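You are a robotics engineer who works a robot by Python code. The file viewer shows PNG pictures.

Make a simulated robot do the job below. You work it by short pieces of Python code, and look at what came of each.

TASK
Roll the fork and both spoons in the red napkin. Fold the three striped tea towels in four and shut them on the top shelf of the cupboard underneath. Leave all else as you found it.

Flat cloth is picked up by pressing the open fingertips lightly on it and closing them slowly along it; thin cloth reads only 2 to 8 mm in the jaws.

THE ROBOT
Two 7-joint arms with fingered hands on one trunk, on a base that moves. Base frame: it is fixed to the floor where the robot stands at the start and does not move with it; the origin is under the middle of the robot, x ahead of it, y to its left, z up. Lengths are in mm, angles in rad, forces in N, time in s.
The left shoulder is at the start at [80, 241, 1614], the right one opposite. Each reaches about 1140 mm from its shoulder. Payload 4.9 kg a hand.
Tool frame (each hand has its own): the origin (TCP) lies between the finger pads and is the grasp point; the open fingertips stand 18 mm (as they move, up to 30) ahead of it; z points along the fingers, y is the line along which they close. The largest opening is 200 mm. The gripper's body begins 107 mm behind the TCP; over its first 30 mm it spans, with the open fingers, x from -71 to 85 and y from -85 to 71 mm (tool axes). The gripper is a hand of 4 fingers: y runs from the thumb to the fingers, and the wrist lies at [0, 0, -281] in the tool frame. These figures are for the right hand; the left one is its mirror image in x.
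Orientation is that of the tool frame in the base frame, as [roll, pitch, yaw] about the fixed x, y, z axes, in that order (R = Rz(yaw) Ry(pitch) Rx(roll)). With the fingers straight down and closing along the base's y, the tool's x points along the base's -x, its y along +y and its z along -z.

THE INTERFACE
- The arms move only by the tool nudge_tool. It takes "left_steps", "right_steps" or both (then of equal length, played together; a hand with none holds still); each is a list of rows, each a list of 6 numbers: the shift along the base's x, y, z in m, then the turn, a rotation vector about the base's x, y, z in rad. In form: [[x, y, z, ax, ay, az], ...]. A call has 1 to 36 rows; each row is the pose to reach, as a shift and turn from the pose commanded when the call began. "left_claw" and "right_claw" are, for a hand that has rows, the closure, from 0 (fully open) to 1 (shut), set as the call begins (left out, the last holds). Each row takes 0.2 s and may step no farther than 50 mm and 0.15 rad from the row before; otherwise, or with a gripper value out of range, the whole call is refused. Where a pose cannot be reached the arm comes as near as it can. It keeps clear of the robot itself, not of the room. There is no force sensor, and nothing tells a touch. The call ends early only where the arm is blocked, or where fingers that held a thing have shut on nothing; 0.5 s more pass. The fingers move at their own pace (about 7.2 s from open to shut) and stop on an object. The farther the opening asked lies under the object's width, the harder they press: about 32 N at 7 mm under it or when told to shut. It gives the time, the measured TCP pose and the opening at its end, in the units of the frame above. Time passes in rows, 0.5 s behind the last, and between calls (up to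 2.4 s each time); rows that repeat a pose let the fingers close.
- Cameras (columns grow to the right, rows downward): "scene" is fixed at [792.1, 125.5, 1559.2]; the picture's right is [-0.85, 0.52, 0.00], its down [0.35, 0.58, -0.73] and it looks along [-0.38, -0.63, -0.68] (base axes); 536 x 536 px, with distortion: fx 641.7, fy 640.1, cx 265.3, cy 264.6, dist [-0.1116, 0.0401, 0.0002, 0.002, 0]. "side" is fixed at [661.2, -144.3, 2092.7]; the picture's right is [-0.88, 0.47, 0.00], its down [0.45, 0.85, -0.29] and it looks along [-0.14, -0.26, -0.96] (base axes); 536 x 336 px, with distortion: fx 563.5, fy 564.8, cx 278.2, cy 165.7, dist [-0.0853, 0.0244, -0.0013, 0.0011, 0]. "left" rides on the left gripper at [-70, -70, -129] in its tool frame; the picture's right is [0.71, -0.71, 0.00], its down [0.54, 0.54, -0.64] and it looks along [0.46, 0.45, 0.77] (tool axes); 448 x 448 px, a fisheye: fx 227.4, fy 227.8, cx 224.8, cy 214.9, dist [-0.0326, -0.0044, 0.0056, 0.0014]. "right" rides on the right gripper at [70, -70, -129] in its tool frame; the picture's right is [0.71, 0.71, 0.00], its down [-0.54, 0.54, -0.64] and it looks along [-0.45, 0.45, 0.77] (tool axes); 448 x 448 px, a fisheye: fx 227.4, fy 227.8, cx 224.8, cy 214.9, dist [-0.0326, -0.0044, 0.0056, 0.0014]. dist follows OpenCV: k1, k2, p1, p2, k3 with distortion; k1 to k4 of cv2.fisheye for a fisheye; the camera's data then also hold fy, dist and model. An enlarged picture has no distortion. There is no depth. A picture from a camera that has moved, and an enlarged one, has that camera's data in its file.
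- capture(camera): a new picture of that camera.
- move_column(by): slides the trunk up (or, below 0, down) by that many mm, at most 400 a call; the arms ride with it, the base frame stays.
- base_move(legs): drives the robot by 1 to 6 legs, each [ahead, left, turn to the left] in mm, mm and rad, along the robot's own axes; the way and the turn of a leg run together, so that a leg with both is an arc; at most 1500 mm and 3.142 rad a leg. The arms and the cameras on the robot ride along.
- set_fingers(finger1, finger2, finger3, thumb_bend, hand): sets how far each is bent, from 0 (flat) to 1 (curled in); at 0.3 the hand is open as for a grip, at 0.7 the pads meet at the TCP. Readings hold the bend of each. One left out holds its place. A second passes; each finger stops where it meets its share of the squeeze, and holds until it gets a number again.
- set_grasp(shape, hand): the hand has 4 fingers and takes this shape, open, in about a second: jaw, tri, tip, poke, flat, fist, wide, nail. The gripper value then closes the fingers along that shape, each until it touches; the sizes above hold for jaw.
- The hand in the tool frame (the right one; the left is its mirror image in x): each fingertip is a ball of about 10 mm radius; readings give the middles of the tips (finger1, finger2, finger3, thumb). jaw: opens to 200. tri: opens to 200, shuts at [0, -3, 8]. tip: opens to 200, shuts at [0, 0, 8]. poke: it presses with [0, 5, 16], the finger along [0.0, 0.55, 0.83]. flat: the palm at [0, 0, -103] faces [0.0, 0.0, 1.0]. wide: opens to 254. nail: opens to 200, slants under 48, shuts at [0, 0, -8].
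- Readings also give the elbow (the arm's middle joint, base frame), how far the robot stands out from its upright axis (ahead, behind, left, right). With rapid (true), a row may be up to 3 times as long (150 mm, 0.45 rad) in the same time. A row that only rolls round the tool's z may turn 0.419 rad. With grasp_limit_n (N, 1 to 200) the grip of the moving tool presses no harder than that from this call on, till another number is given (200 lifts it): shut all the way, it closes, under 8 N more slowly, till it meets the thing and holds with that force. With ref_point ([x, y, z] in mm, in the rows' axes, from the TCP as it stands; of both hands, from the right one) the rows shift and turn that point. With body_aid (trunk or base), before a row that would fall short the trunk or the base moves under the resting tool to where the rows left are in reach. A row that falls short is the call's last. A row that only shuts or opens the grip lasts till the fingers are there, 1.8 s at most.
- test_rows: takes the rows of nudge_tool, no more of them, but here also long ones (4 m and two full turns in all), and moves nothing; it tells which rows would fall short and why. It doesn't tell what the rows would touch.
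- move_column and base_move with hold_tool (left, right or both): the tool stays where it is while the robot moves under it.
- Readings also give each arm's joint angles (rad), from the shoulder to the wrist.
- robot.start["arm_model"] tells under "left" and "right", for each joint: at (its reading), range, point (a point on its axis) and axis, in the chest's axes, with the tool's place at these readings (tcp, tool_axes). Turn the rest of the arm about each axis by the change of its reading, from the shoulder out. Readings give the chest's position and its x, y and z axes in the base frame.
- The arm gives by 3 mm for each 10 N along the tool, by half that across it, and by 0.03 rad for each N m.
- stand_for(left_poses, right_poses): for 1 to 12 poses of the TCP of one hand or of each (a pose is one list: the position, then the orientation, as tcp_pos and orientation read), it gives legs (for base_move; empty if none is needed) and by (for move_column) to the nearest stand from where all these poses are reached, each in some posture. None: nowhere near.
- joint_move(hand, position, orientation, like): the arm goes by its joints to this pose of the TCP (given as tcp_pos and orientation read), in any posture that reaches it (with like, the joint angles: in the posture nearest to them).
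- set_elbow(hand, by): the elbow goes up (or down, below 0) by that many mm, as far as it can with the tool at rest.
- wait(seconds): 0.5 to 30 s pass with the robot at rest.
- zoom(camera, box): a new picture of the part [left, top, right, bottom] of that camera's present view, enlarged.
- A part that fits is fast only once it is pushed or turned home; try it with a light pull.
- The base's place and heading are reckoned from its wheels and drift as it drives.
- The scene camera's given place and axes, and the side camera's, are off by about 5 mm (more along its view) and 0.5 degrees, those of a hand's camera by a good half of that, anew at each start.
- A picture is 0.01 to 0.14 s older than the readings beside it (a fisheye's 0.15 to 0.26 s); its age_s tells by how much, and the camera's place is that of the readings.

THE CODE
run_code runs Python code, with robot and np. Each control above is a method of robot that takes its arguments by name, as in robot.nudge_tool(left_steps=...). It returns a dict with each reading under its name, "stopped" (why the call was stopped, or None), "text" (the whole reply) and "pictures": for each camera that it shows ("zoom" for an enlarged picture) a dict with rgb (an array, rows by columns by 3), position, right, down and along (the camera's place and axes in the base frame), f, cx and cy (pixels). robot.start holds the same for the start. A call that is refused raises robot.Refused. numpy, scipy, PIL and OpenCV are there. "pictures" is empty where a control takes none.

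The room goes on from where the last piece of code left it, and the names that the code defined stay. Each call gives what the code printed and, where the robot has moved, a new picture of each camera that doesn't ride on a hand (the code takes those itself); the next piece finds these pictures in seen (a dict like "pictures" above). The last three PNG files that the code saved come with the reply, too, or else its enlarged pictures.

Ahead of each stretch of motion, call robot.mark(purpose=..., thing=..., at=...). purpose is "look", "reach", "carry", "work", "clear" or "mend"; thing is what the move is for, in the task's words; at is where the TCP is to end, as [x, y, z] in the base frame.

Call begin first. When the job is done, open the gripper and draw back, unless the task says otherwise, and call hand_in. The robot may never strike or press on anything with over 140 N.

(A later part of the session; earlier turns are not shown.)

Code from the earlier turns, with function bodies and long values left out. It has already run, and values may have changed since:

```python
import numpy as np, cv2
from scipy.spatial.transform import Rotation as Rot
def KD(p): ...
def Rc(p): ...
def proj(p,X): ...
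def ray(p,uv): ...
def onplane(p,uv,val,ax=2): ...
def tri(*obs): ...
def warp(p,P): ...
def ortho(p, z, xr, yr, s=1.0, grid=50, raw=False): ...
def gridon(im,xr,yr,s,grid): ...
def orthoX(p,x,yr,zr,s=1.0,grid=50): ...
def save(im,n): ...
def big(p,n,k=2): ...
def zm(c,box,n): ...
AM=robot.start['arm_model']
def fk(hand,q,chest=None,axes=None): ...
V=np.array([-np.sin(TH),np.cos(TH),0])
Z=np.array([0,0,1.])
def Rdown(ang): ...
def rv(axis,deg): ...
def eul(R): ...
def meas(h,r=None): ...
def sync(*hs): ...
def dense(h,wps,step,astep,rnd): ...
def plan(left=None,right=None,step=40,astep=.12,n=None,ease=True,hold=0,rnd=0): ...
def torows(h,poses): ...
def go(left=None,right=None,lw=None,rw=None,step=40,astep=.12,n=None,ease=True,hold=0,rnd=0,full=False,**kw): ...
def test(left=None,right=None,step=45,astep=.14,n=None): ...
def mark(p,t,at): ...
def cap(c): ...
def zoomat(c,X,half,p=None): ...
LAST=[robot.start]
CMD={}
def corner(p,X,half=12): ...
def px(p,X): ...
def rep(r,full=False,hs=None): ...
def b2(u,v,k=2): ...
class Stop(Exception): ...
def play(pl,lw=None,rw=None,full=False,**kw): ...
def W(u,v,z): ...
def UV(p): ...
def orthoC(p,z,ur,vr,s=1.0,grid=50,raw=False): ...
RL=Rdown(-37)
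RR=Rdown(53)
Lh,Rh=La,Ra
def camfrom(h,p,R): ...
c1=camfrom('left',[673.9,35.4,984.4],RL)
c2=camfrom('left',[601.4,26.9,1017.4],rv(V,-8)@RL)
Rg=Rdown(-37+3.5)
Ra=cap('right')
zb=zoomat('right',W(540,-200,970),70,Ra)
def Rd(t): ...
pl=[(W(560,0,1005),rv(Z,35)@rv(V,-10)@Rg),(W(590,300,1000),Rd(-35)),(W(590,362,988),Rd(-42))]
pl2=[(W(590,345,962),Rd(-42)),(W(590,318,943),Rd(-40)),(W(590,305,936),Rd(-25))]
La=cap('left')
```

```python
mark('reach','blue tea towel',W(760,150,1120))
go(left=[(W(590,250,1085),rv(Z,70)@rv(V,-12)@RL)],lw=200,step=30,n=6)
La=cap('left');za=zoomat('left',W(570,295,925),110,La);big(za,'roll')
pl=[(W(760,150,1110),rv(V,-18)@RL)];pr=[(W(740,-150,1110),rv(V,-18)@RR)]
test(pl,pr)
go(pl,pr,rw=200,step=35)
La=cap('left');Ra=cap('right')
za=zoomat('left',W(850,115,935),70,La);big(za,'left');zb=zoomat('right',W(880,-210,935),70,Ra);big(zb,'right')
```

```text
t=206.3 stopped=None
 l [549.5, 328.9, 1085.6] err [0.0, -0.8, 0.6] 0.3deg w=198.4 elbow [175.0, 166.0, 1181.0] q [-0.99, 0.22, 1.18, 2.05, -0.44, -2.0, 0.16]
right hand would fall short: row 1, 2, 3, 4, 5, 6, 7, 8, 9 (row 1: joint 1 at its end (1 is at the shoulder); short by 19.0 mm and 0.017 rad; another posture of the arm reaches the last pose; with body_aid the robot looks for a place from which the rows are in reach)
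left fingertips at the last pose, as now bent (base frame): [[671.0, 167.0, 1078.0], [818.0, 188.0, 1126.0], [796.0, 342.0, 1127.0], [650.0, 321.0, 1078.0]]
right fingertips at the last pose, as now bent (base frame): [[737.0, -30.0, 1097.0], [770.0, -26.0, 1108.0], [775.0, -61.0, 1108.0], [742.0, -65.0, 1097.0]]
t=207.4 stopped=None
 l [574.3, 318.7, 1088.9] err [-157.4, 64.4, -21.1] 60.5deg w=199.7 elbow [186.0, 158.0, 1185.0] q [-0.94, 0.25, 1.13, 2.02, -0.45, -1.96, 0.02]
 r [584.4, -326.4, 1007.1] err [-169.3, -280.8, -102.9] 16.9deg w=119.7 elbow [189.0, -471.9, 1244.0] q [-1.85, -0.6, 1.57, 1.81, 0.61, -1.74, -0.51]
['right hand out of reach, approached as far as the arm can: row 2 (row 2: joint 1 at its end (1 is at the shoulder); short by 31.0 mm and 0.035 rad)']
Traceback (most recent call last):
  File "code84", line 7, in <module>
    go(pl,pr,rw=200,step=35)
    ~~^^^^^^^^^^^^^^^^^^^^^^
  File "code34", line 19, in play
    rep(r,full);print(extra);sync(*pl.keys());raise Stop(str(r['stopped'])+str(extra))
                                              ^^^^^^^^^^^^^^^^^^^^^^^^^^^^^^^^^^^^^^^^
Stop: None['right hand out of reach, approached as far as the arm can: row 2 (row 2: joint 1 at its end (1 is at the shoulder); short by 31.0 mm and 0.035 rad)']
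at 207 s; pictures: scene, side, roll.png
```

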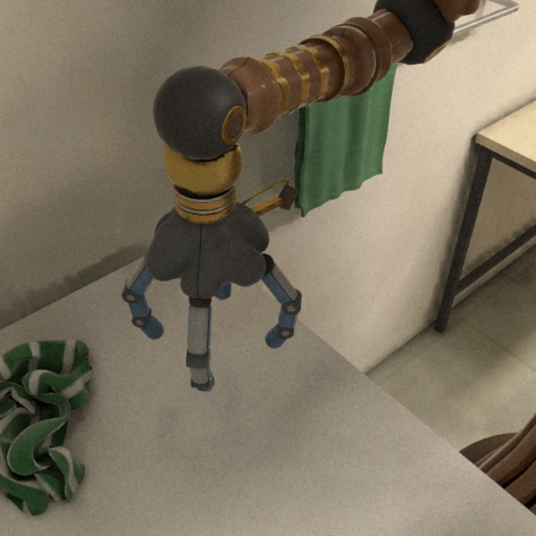

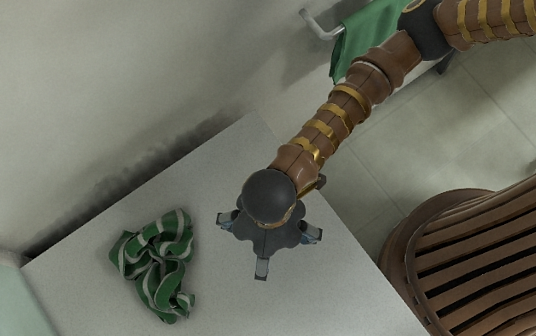

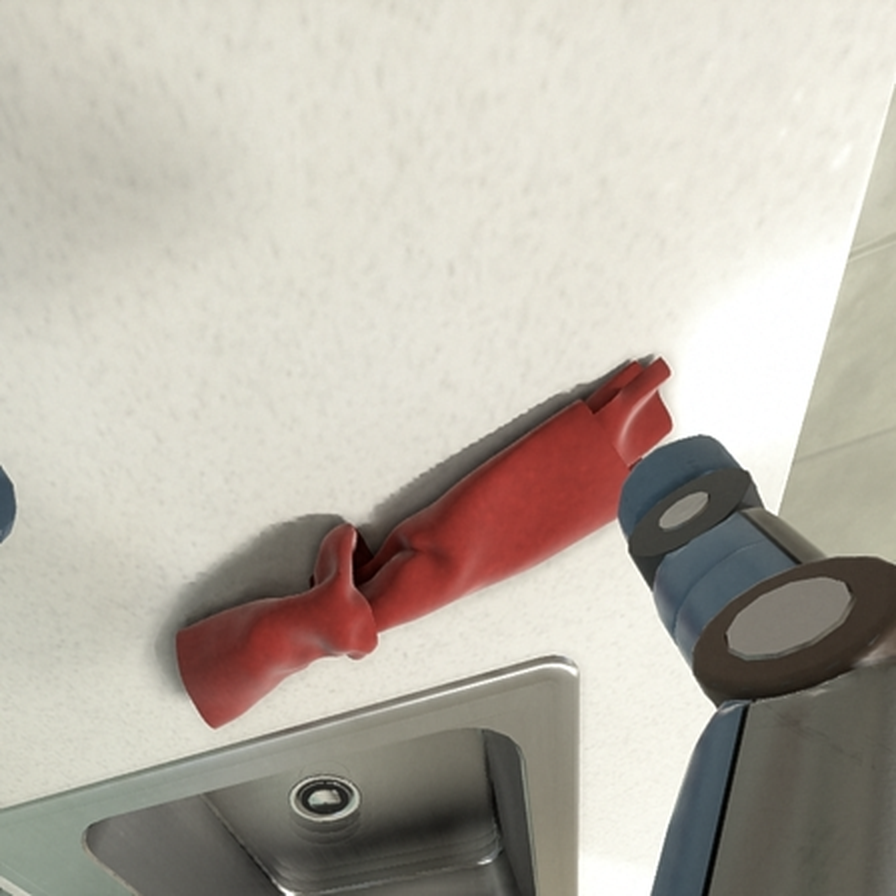

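```python
from scipy.optimize import least_squares
def chest(): 
    r=LAST[0];return np.array(r['chest position']),r['chest axes']
LIM=np.array(AM['right']['range'])
def ik(h,p,R,q0,ch=None,wq=0.02,el=None):
    c,ax=ch or chest()
    def f(q):
        t,Rt,pts,_=fk(h,q,c,ax)
        e=np.r_[(t-p)/100,Rot.from_matrix(Rt@R.T).as_rotvec()*3,wq*(q-q0)]
        return e
    s=least_squares(f,np.clip(q0,LIM[:,0]+.02,LIM[:,1]-.02),bounds=(LIM[:,0],LIM[:,1]))
    t,Rt,pts,_=fk(h,s.x,c,ax)
    return s.x,np.linalg.norm(t-p),np.degrees(Rot.from_matrix(Rt@R.T).magnitude()),pts
_go=go
def go(left=None,right=None,lw=None,rw=None,step=40,astep=.12,n=None,ease=True,hold=0,rnd=0,full=False,check=True,**kw):
    pl=plan(left,right,step,astep,n,ease,hold,rnd)
    N=len(next(iter(pl.values())))
    if check and N>2:
        idx=np.unique(np.linspace(0,N-1,min(N,36)).round().astype(int))
        t=robot.test_rows(**{h+'_steps':torows(h,[pl[h][i] for i in idx]) for h in pl})['text']
        if 'every row is in reach' not in t: raise Stop('not moved: '+t.split('\n')[0][:400])
    return play(pl,lw,rw,full,**kw)
def jm(h,p,R,like):
    r=robot.joint_move(hand=h,position=[float(x) for x in p],orientation=eul(R),like=[float(x) for x in like]);CMD[h]=(np.array(p,float),R);return rep(r,hs=[h])
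for h,p,R in (('right',W(740,-150,1110),rv(V,-18)@RR),('left',W(760,150,1110),rv(V,-18)@RL)):
    for q0 in ([.6,.7,-.9,1.6,.5,-1.6,0],[.9,.8,-1.2,1.6,.7,-1.6,0]):
        q,e,ea,pts=ik(h,p,R,np.array(q0));print(h,q.round(2),round(e,1),round(ea,1),pts[3].round())
        qs=np.array(LAST[0][h+'_joint angles']);c,ax=chest()
        print('   path',[fk(h,qs+(q-qs)*s,c,ax)[0].round().tolist() for s in (.25,.5,.75)])
```

```text
right [ 0.43  0.69 -1.11  1.61  0.46 -1.63 -0.16] 0.0 0.0 [ 369. -329. 1282.]
   path [[395.0, -112.0, 879.0], [443.0, 119.0, 961.0], [613.0, 153.0, 1087.0]]
right [ 0.51  0.84 -1.33  1.61  0.61 -1.55 -0.02] 0.0 0.0 [ 397. -367. 1322.]
   path [[389.0, -63.0, 888.0], [453.0, 189.0, 1012.0], [623.0, 206.0, 1141.0]]
left [ 0.8   0.57 -1.11  1.76  0.37 -1.72 -0.22] 0.0 0.0 [ 287.  404. 1246.]
   path [[685.0, 249.0, 1155.0], [758.0, 211.0, 1214.0], [779.0, 209.0, 1206.0]]
left [ 0.91  0.76 -1.38  1.76  0.55 -1.62 -0.02] 0.0 0.0 [ 307.  467. 1294.]
   path [[716.0, 215.0, 1190.0], [799.0, 158.0, 1285.0], [812.0, 160.0, 1265.0]]
at 207 s; pictures: none, as the robot has not moved
```

```python
mark('reach','blue tea towel',W(760,150,1120))
for tgt in ([(W(540,-400,1130),rv(V,-18)@RR)],[(W(520,-420,1130),rv(V,-25)@RR)],[(W(520,-440,1130),rv(V,-10)@RR)]):
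    test(right=tgt)
```

```text
every row is in reach
right fingertips at the last pose, as now bent (base frame): [[537.0, -276.0, 1106.0], [634.0, -263.0, 1138.0], [648.0, -365.0, 1137.0], [550.0, -380.0, 1106.0]]
every row is in reach
right fingertips at the last pose, as now bent (base frame): [[521.0, -296.0, 1100.0], [617.0, -283.0, 1145.0], [632.0, -389.0, 1144.0], [534.0, -404.0, 1099.0]]
every row is in reach
right fingertips at the last pose, as now bent (base frame): [[515.0, -315.0, 1111.0], [623.0, -301.0, 1131.0], [639.0, -411.0, 1130.0], [530.0, -426.0, 1112.0]]
at 208 s; pictures: scene, side
```

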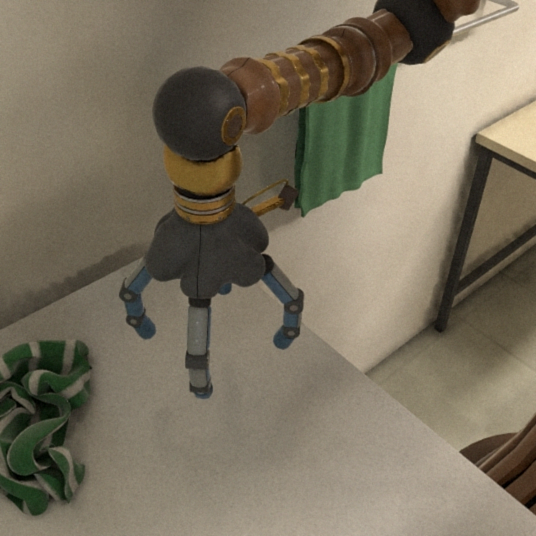

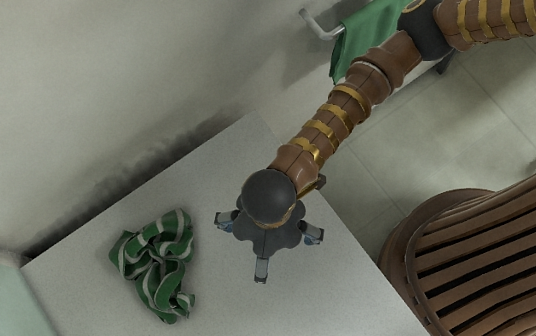

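```python
go(right=[(W(540,-380,1135),rv(V,-20)@RR)],rw=200,step=40)
jm('left',W(760,150,1120),rv(V,-18)@RL,[0.8,0.57,-1.11,1.76,0.37,-1.72,-0.22])
jm('right',W(740,-170,1125),rv(V,-18)@RR,[0.47,0.72,-1.15,1.61,0.5,-1.6,-0.12])
La=cap('left');Ra=cap('right')
za=zoomat('left',W(850,115,935),70,La);big(za,'left');zb=zoomat('right',W(880,-210,935),70,Ra);big(zb,'right')
```

```text
t=209.8 stopped=None
 r [587.8, -301.4, 1134.8] err [0.2, -0.3, -0.2] 0.4deg w=199.7 elbow [146.0, -479.0, 1238.0] q [-1.67, -0.58, 1.52, 2.19, 0.54, -1.73, -0.44]
t=216.2 stopped=None
 l [732.3, 254.5, 1119.2] err [0.6, 0.2, -0.8] 0.3deg w=199.7 elbow [284.0, 398.0, 1246.0] q [0.8, 0.56, -1.09, 1.78, 0.36, -1.74, -0.23]
t=224.6 stopped=None
 r [756.2, -64.9, 1125.4] err [-0.3, 0.5, 0.4] 0.3deg w=199.7 elbow [368.0, -348.0, 1286.0] q [0.48, 0.71, -1.13, 1.65, 0.49, -1.66, -0.16]
at 225 s; pictures: scene, side, left.png, right.png
```

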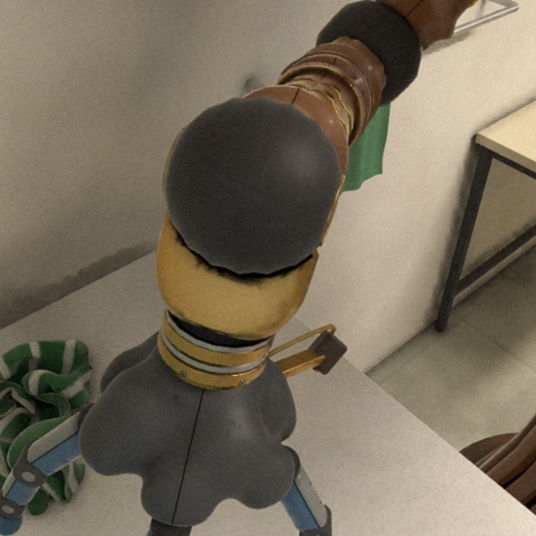

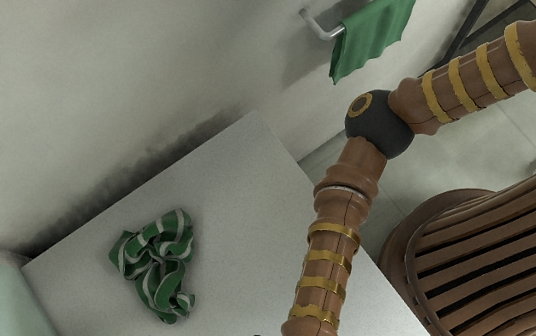

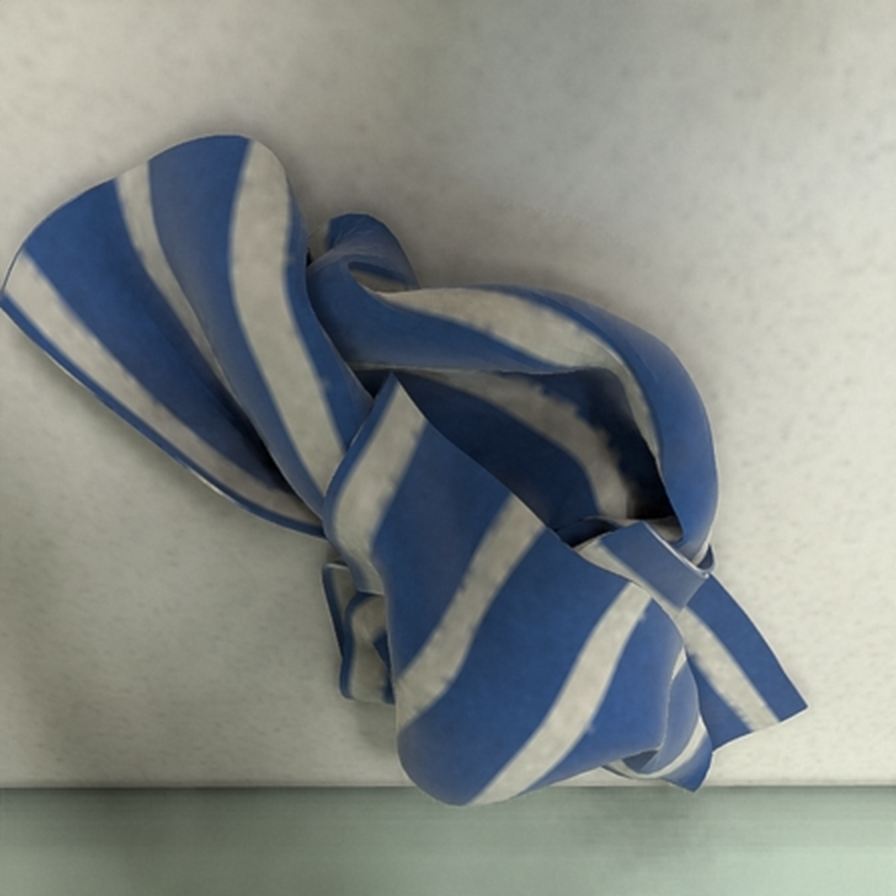

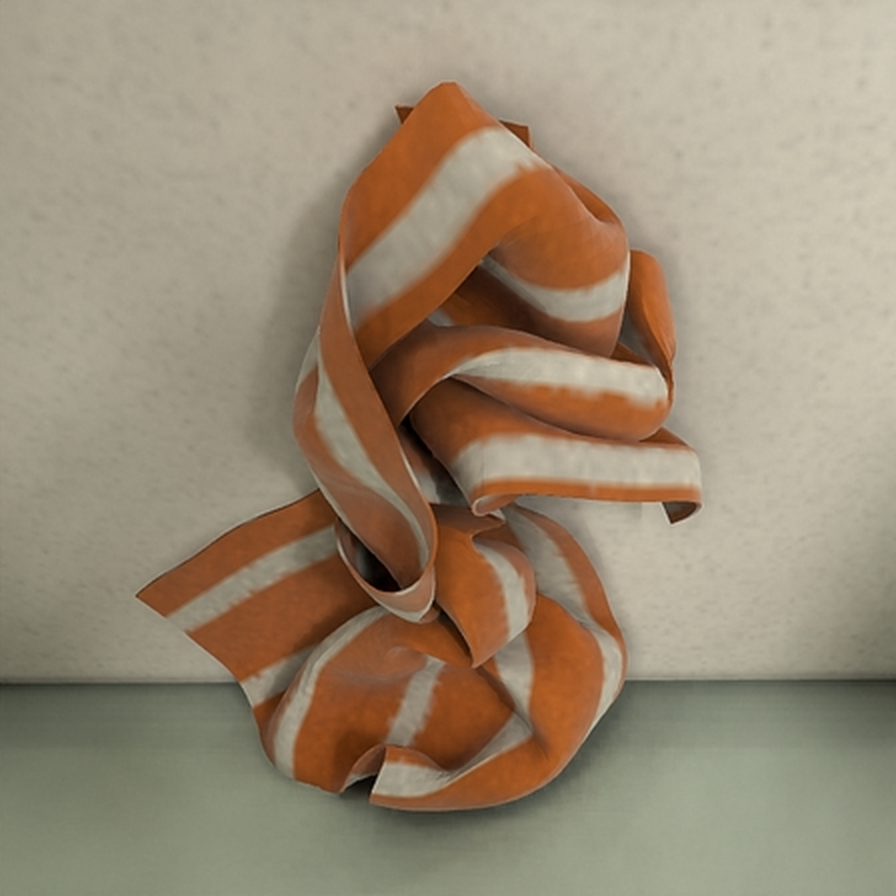

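```python
La=cap('left');Ra=cap('right')
ZO=zoomat('right',W(880,-210,935),70,Ra)
za=zoomat('left',W(840,100,935),80,La);big(za,'left')
zb=zoomat('right',W(840,100,935),55,Ra);big(zb,'right');big(Ra,'z')
```

```text
at 225 s; pictures: left.png, right.png, z.png
```

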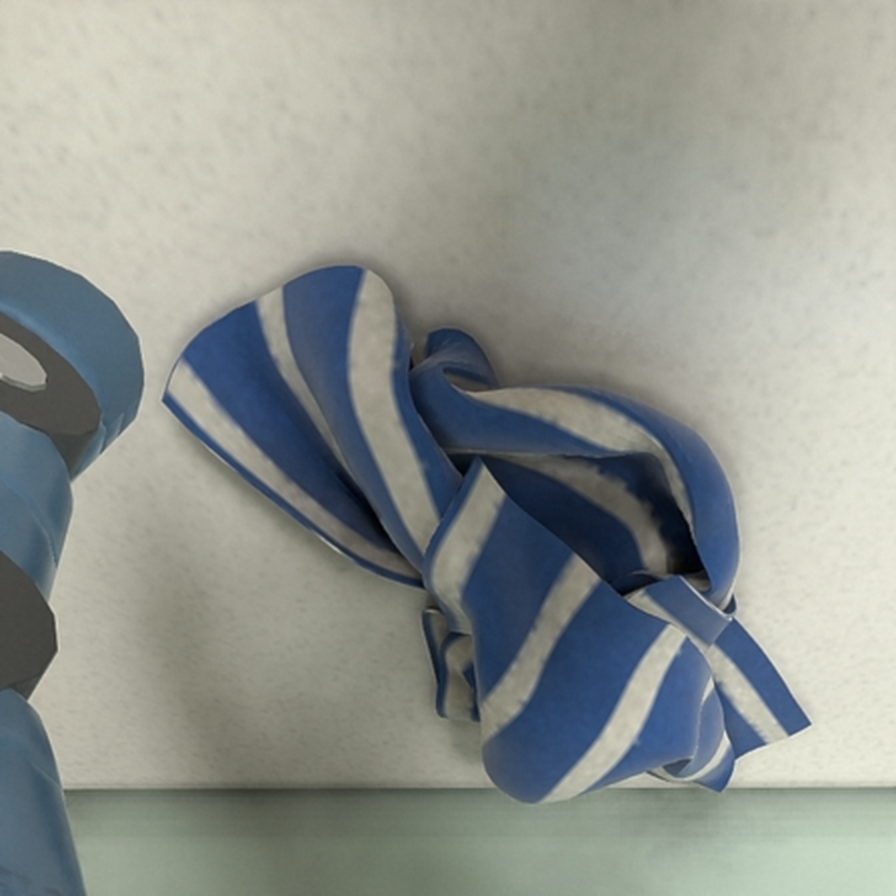

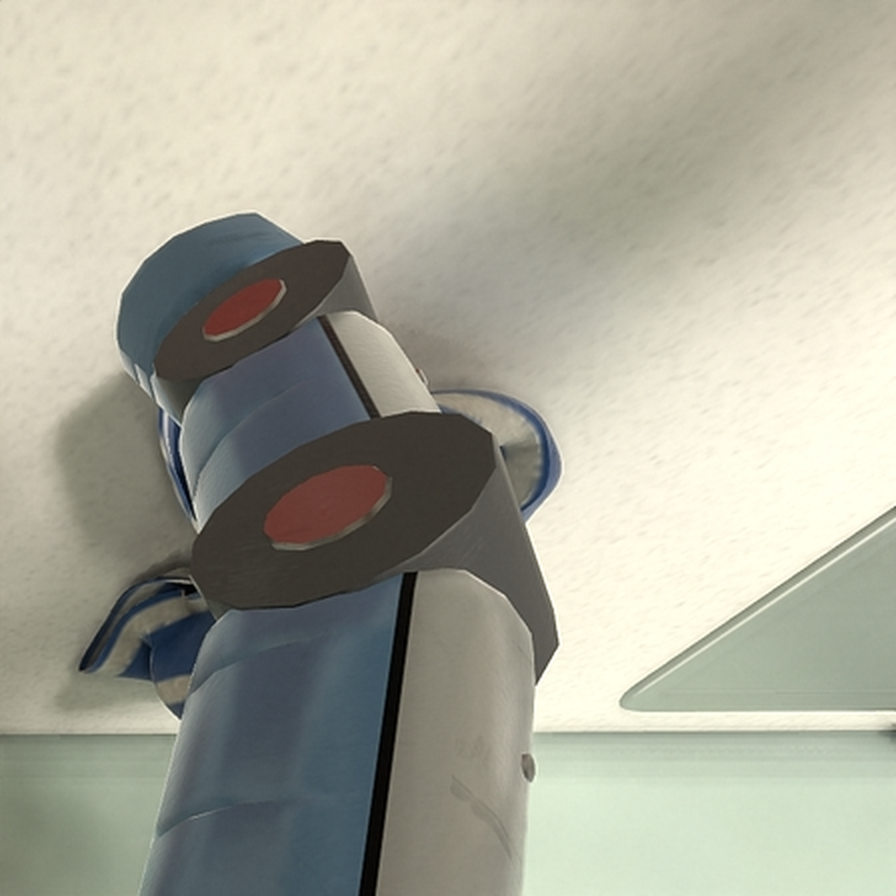

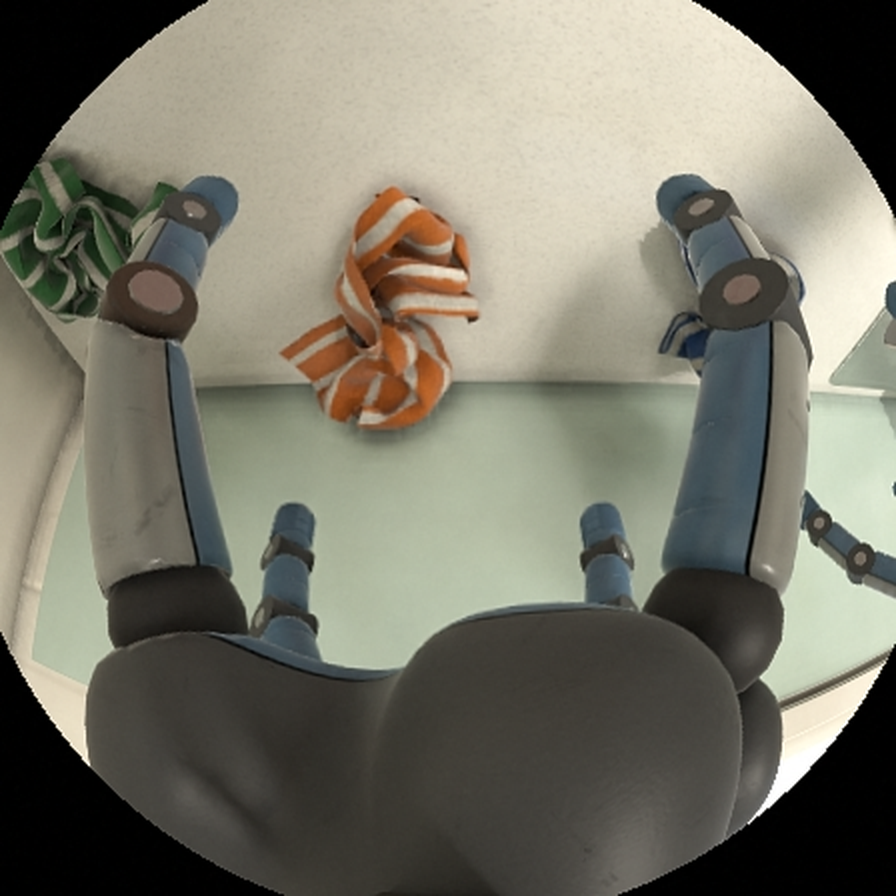

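```python
import inspect
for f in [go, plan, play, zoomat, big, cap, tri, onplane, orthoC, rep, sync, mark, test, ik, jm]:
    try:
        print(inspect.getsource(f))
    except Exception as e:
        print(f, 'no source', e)
S=cap('scene'); Sd=cap('side'); L=cap('left'); Rr=cap('right')
big(S,'scene.png'); big(L,'left.png'); big(Rr,'right.png')
```

```text
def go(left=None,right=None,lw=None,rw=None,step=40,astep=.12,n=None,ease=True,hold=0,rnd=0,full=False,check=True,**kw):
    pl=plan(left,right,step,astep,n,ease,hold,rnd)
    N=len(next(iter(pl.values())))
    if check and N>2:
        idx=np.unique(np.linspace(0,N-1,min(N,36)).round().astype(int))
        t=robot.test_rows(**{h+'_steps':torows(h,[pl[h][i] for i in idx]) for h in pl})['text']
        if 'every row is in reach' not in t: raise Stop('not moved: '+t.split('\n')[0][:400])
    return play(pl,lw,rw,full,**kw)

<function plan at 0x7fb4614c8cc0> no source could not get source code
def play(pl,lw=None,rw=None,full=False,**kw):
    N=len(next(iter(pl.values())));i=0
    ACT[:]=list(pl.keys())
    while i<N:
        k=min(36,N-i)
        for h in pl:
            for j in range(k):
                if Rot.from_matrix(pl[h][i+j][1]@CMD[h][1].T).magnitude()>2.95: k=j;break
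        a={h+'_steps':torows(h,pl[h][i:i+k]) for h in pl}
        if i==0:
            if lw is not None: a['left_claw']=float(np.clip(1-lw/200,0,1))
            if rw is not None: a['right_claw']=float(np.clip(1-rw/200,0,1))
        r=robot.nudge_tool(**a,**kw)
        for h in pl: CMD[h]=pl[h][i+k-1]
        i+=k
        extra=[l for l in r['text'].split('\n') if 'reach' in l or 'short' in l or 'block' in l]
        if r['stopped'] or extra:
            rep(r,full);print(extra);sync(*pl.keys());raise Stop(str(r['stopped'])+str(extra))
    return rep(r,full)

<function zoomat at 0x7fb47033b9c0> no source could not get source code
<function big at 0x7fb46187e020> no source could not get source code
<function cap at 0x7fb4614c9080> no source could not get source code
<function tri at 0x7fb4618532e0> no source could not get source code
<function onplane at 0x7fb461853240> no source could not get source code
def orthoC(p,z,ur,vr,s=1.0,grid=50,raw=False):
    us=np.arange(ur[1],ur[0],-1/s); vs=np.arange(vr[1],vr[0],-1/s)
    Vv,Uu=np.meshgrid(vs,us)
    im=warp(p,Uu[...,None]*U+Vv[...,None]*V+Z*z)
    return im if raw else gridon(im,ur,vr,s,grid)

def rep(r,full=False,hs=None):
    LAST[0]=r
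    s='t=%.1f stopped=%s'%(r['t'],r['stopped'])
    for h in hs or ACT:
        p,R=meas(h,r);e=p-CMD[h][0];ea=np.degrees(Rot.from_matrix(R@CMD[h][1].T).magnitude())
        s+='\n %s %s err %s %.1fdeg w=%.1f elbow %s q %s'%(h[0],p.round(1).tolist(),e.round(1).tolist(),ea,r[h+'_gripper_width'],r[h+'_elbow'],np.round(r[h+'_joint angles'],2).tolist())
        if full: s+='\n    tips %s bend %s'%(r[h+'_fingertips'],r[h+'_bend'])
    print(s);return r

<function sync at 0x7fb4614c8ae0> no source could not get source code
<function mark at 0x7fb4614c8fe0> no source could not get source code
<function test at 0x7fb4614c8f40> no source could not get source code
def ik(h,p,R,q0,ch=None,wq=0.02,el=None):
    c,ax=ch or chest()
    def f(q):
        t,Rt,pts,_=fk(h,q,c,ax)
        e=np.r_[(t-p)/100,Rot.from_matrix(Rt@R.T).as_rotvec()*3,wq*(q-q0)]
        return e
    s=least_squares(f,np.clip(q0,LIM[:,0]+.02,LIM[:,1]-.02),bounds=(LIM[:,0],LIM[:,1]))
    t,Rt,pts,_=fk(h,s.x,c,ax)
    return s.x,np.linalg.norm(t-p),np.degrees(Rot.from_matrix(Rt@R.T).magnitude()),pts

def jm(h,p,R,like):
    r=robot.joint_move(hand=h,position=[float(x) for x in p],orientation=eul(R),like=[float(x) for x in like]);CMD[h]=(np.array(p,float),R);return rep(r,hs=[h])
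at 225 s; pictures: scene.png.png, left.png.png, right.png.png
```

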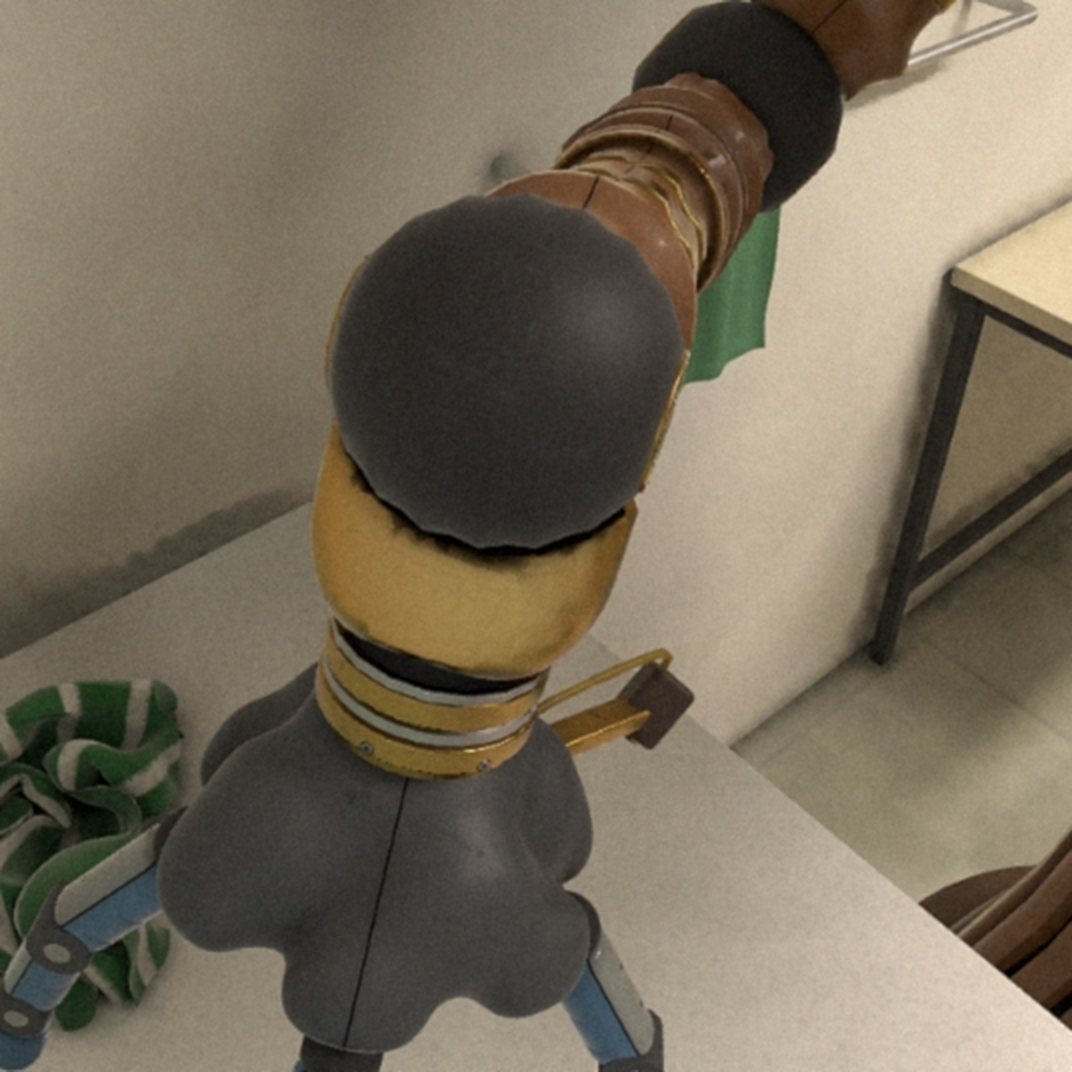

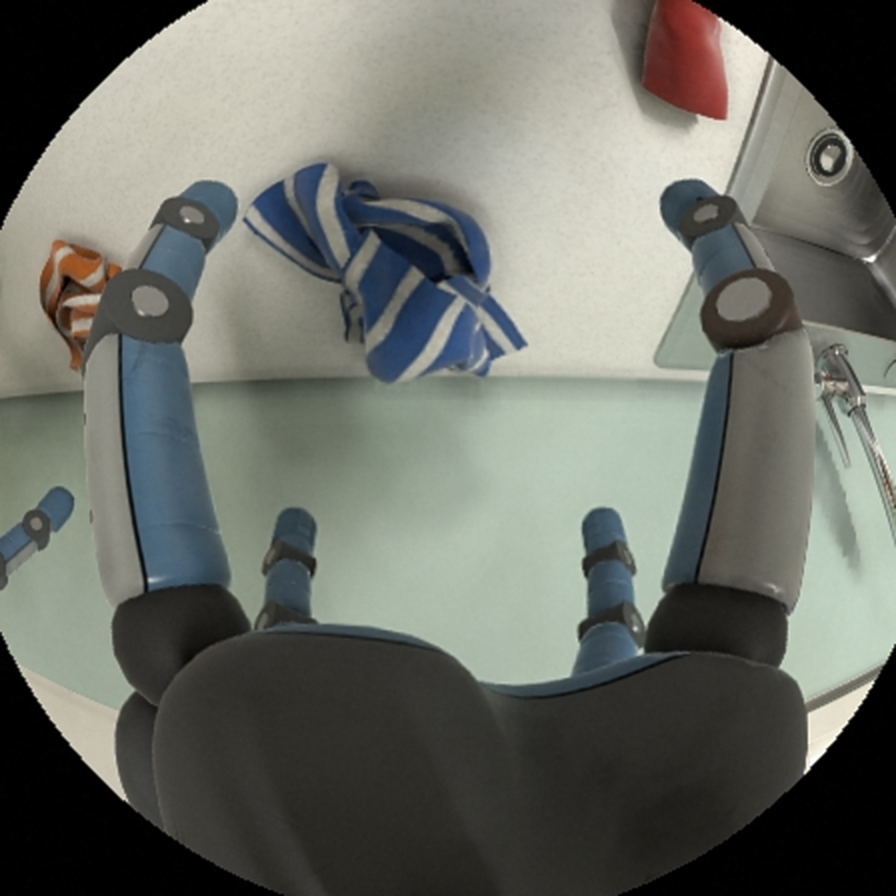

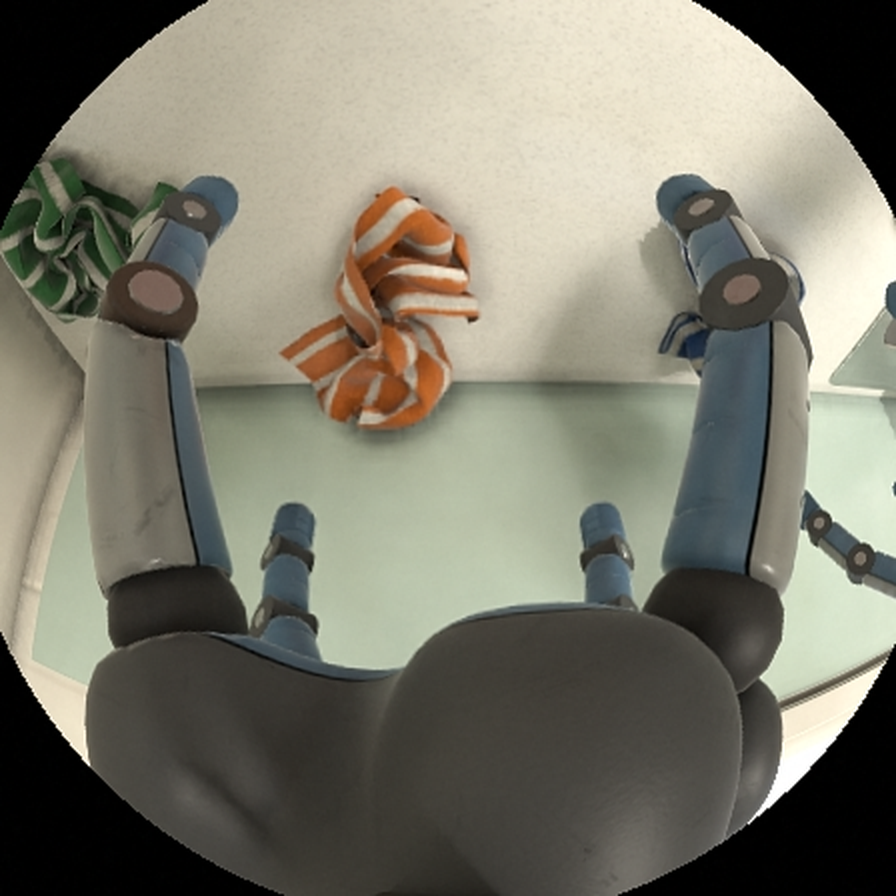

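```python
z=robot.zoom(camera='left',box=[110,55,280,225])['pictures']['zoom']
print(z['rgb'].shape, z['f'], z['position'])
big(z,'zb')
big(za,'za')
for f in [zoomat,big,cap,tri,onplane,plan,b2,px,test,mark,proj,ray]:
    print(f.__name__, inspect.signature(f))
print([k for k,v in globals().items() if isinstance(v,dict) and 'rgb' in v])
```

```text
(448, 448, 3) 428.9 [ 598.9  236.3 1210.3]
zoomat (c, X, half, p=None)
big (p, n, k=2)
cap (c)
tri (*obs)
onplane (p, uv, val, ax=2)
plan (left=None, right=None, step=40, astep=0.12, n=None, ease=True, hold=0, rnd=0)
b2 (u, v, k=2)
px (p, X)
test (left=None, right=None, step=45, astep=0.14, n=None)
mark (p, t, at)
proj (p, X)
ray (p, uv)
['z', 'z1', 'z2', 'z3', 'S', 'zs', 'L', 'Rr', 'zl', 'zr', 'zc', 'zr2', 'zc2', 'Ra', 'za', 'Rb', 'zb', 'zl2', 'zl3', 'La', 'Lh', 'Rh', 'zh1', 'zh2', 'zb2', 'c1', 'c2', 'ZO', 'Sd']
at 225 s; pictures: zb.png, za.png
```

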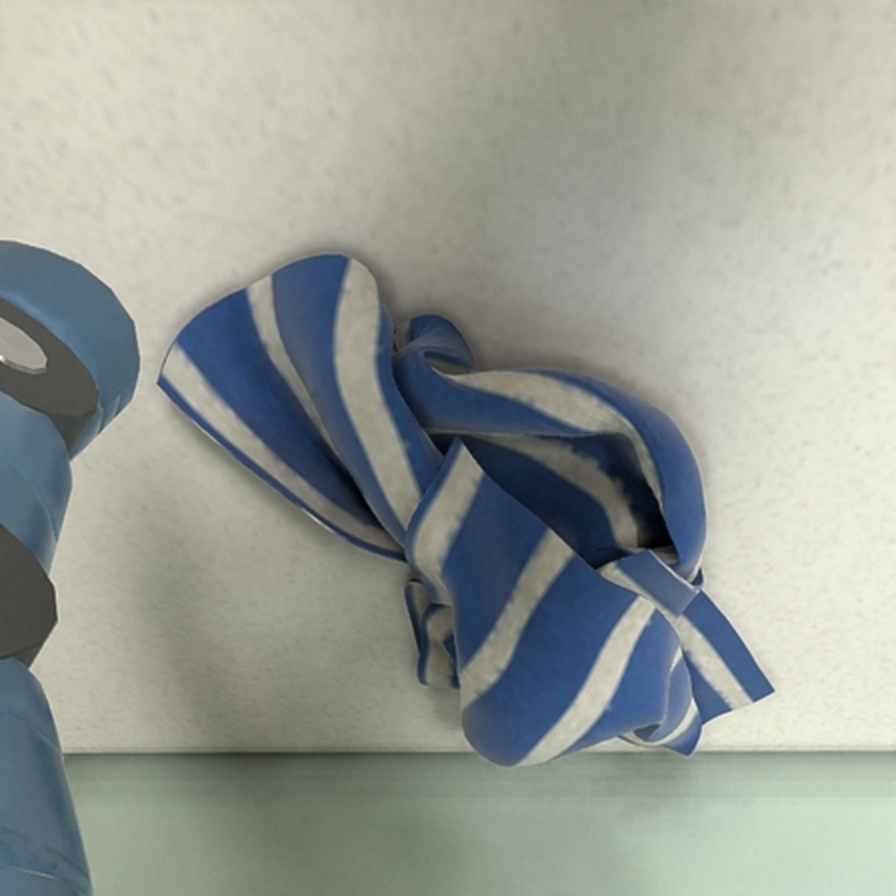

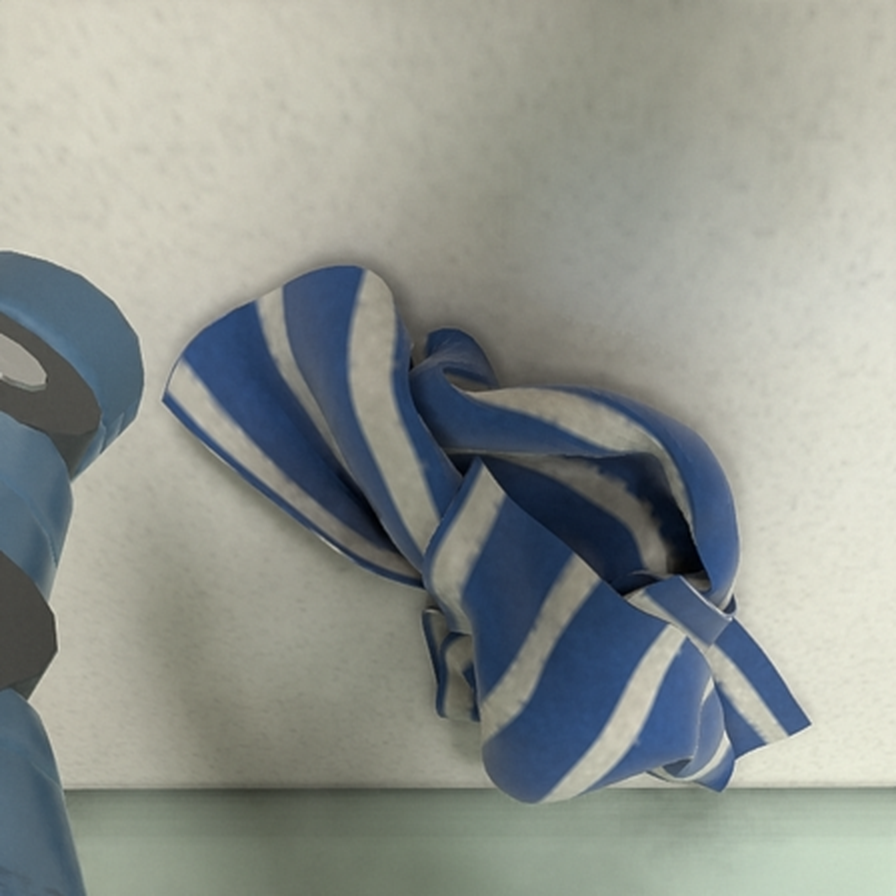

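```python
zb=z
from PIL import Image
Xb=W(860,120,940)
for k,v in list(globals().items()):
    if isinstance(v,dict) and 'rgb' in v:
        try:
            uv=np.array(proj(v,Xb)).ravel()
            d=(Xb-np.array(v['position']))@np.array(v['along'])
            print(k,UV(np.array(v['position'])).round(0),uv.round(0),v['rgb'].shape[:2],round(d),v.get('model'),round(v['f']))
        except Exception as e: print(k,e)
for k,v in seen.items(): print(k, proj(v,Xb))
for k,v in robot.start['pictures'].items(): print(k, proj(v,Xb), UV(np.array(v['position'])))
```

```text
z [ 626.  151. 1210.] [272. 294.] (448, 448) 341 None 429
z1 [ 635. -235. 2093.] [582. 938.] (332, 536) 981 None 1311
z2 [ 802.   14. 1559.] [-10000. -10000.] (536, 536) 334 None 1457
z3 [ 274. -639. 1270.] [ 95. 772.] (448, 448) 846 None 670
S [ 802.   14. 1559.] [-10000. -10000.] (536, 536) 334 radial 642
zs [ 635. -235. 2093.] [ 266. 1073.] (332, 536) 981 None 1332
L [ 626.  151. 1210.] [205. 147.] (448, 448) 341 fisheye 227
Rr [ 606. -170. 1217.] [373. 164.] (448, 448) 363 fisheye 227
zl [ 385.   19. 1298.] [-235.  738.] (448, 448) 535 None 941
zr [ 494. -406. 1136.] [-10000. -10000.] (448, 448) 44 None 678
zc [ 802.   14. 1559.] [-10000. -10000.] (536, 536) 334 None 1303
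zr2 [ 369. -368. 1104.] [-10000. -10000.] (448, 448) 219 None 445
zc2 [ 802.   14. 1559.] [-10000. -10000.] (536, 536) 334 None 1282
Ra [ 606. -170. 1217.] [373. 164.] (448, 448) 363 fisheye 227
za [ 626.  151. 1210.] [285. 308.] (448, 448) 341 None 451
Rb [ 343. -355. 1070.] [477. 265.] (448, 448) 279 fisheye 227
zb [ 626.  151. 1210.] [272. 294.] (448, 448) 341 None 429
zl2 [ 484.   -0. 1138.] [-10000. -10000.] (448, 448) 233 None 754
zl3 [ 409.   47. 1093.] [-203.  694.] (448, 448) 368 None 644
La [ 626.  151. 1210.] [205. 147.] (448, 448) 341 fisheye 227
Lh [ 333.  -41. 1057.] [294. 357.] (448, 448) 429 fisheye 227
Rh [ 327. -259. 1057.] [369. 341.] (448, 448) 433 fisheye 227
zh1 [ 327. -259. 1057.] [-10000. -10000.] (448, 448) 433 None 728
zh2 [ 333.  -41. 1057.] [774. 799.] (448, 448) 429 None 394
zb2 [ 347.  -56. 1055.] [1107.  677.] (448, 448) 418 None 527
c1 [ 573.  -58. 1113.] [337. 284.] (448, 448) 317 fisheye 227
c2 [ 483.  -57. 1131.] [315. 272.] (448, 448) 408 fisheye 227
ZO [ 606. -170. 1217.] [790. 238.] (448, 448) 363 None 604
Sd [ 635. -235. 2093.] [293. 571.] (336, 536) 981 radial 564
scene [-10000. -10000.]
side [292.97770585 570.88056757]
scene [-10000. -10000.] [ 801.9   14.  1559.2]
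right [284.05271878 332.08961262] [ 273.6 -638.8 1269.9]
left [-21.64681464 172.34521748] [ 534.4 -224.9 1160.1]
side [292.97770585 570.88056757] [ 634.7 -234.9 2092.7]
at 225 s; pictures: none, as the robot has not moved
```

```python
import cv2
def virt(p,X,half,n=700,up=None):
    # virtual pinhole view of picture p centred on X
    c=np.array(p['position'],float);a=(X-c);d=np.linalg.norm(a);a/=d
    up=Z if up is None else up
    r=np.cross(a,up);r/=np.linalg.norm(r);dn=np.cross(a,r)
    f=n/2/(half/d)
    xs=(np.arange(n)-n/2)/f
    Xg,Yg=np.meshgrid(xs,xs)
    P=c+d*(a+Xg[...,None]*r+Yg[...,None]*dn)
    im=warp(p,P)
    return dict(rgb=np.array(im),position=c,right=r,down=dn,along=a,f=f,cx=n/2,cy=n/2)
vs=[virt(p,W(850,120,940),170) for p in (Lh,c1,c2,Rh)]
im=np.vstack([np.hstack([vs[0]['rgb'],vs[1]['rgb']]),np.hstack([vs[2]['rgb'],vs[3]['rgb']])])
save(im,'old')
```

```text
at 225 s; pictures: old.png
```

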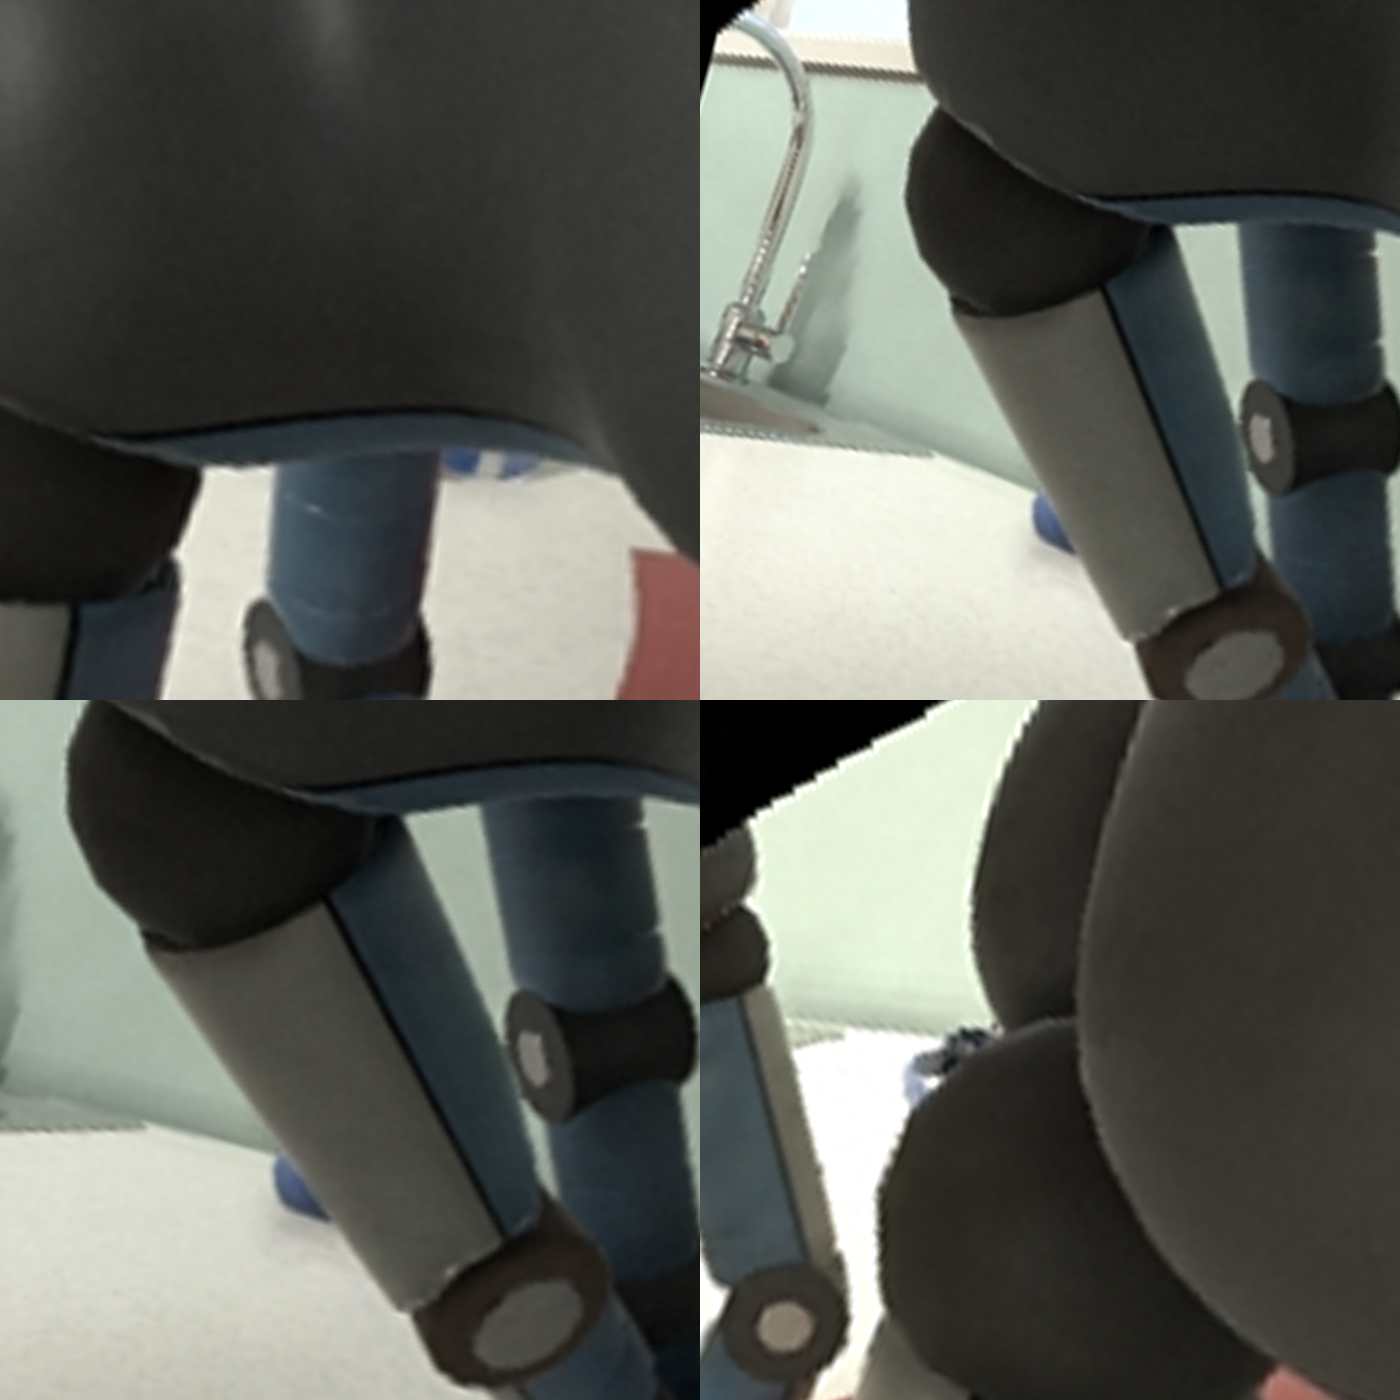

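```python
pts={'A':(460,439),'C':(158,383),'B':(774,690),'A2':(568,542),'A3':(650,600),'Ak':(408,535),'C2':(262,280),'C3':(362,262),'Ch':(405,558)}
for k,p in pts.items():
    print(k,[UV(onplane(zb,b2(*p),zz)).round(0).tolist() for zz in (912,930,950,970,990)])
print(robot.start['arm_model']['left'])
print({k:v for k,v in LAST[0].items() if k not in('text','pictures')})
save(orthoC(L,925,(650,1020),(-80,300),s=2.5),'ob')
```

```text
A [[815.0, 90.0, 912.0], [803.0, 94.0, 930.0], [791.0, 98.0, 950.0], [778.0, 102.0, 970.0], [765.0, 106.0, 990.0]]
C [[794.0, -12.0, 912.0], [784.0, -2.0, 930.0], [773.0, 9.0, 950.0], [762.0, 20.0, 970.0], [750.0, 30.0, 990.0]]
B [[948.0, 227.0, 912.0], [929.0, 223.0, 930.0], [907.0, 218.0, 950.0], [886.0, 212.0, 970.0], [864.0, 207.0, 990.0]]
A2 [[860.0, 128.0, 912.0], [846.0, 130.0, 930.0], [830.0, 131.0, 950.0], [814.0, 132.0, 970.0], [799.0, 134.0, 990.0]]
A3 [[891.0, 163.0, 912.0], [875.0, 162.0, 930.0], [857.0, 162.0, 950.0], [839.0, 161.0, 970.0], [822.0, 160.0, 990.0]]
Ak [[857.0, 62.0, 912.0], [843.0, 68.0, 930.0], [828.0, 74.0, 950.0], [812.0, 80.0, 970.0], [796.0, 86.0, 990.0]]
C2 [[761.0, 36.0, 912.0], [753.0, 43.0, 930.0], [744.0, 51.0, 950.0], [735.0, 58.0, 970.0], [726.0, 66.0, 990.0]]
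C3 [[756.0, 69.0, 912.0], [748.0, 74.0, 930.0], [739.0, 80.0, 950.0], [731.0, 85.0, 970.0], [722.0, 90.0, 990.0]]
Ch [[868.0, 59.0, 912.0], [854.0, 64.0, 930.0], [838.0, 70.0, 950.0], [821.0, 77.0, 970.0], [805.0, 83.0, 990.0]]
{'at': [-1.66051, 1.05086, 1.84446, 1.80973, -0.99588, -1.45979, 1.31598], 'range': [[-1.8675, 1.8675], [-1.15192, 2.16421], [-2.56563, 2.56563], [0.03491, 2.56563], [-2.86234, 2.86234], [-2.00713, 2.00713], [-3.00197, 3.00197]], 'point': [[76.4, 247.0, 109.8], [76.6, 246.6, -0.5], [66.3, 130.4, -66.8], [82.5, -138.8, -231.1], [216.0, -140.1, -267.7], [486.1, -69.9, -298.3], [486.3, -70.3, -368.3]], 'axis': [[-0.0021, 0.0035, 1.0], [-0.996, 0.0896, -0.0024], [0.0767, 0.8661, 0.494], [0.2245, -0.4977, 0.8378], [-0.962, -0.2503, 0.1091], [0.2525, -0.9676, 0.0066], [-0.0034, 0.0059, 1.0]], 'slides': [False, False, False, False, False, False, False], 'tcp': [487.0, -71.5, -579.0], 'tool_axes': [[-1.0, -0.0004, -0.0034], [-0.0004, 1.0, -0.0059], [0.0034, -0.0059, -1.0]]}
{'stopped': None, 't': 224.6, 'left_tcp_pos': [732.0, 255.2, 1119.4], 'left_orientation': [2.915, -0.222, 0.955], 'left_gripper_width': 199.7, 'left_shape': 'jaw', 'left_bend': [0.3, 0.3, 0.3, 0.3], 'left_fingertips': [[-110.6, -0.2, 7.9], [-0.2, 109.7, 7.6], [110.2, -0.6, 7.7], [0.4, -110.1, 7.5]], 'left_joint angles': [0.801, 0.56, -1.086, 1.791, 0.363, -1.744, -0.23], 'left_elbow': [283.0, 398.0, 1245.0], 'right_tcp_pos': [756.2, -64.9, 1125.4], 'right_orientation': [2.915, 0.216, 2.471], 'right_gripper_width': 199.7, 'right_shape': 'jaw', 'right_bend': [0.3, 0.3, 0.3, 0.3], 'right_fingertips': [[110.3, -0.1, 7.5], [-0.3, 109.6, 8.3], [-110.3, -0.1, 8.3], [-0.1, -109.8, 8.6]], 'right_joint angles': [0.478, 0.71, -1.131, 1.651, 0.487, -1.658, -0.164], 'right_elbow': [368.0, -348.0, 1286.0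], 'trunk travel left (down, up)': [-632.0, 208.0], 'robot x, y, heading': [-3.2, -0.6, 0.0], 'stands out': [860.0, 300.0, 480.0, 440.0], 'chest position': [7.4, 0.8, 1613.8], 'chest axes': [[1.0, 0.0, -0.0046], [0.0, 1.0, -0.0005], [0.0046, 0.0005, 1.0]]}
at 225 s; pictures: ob.png
```

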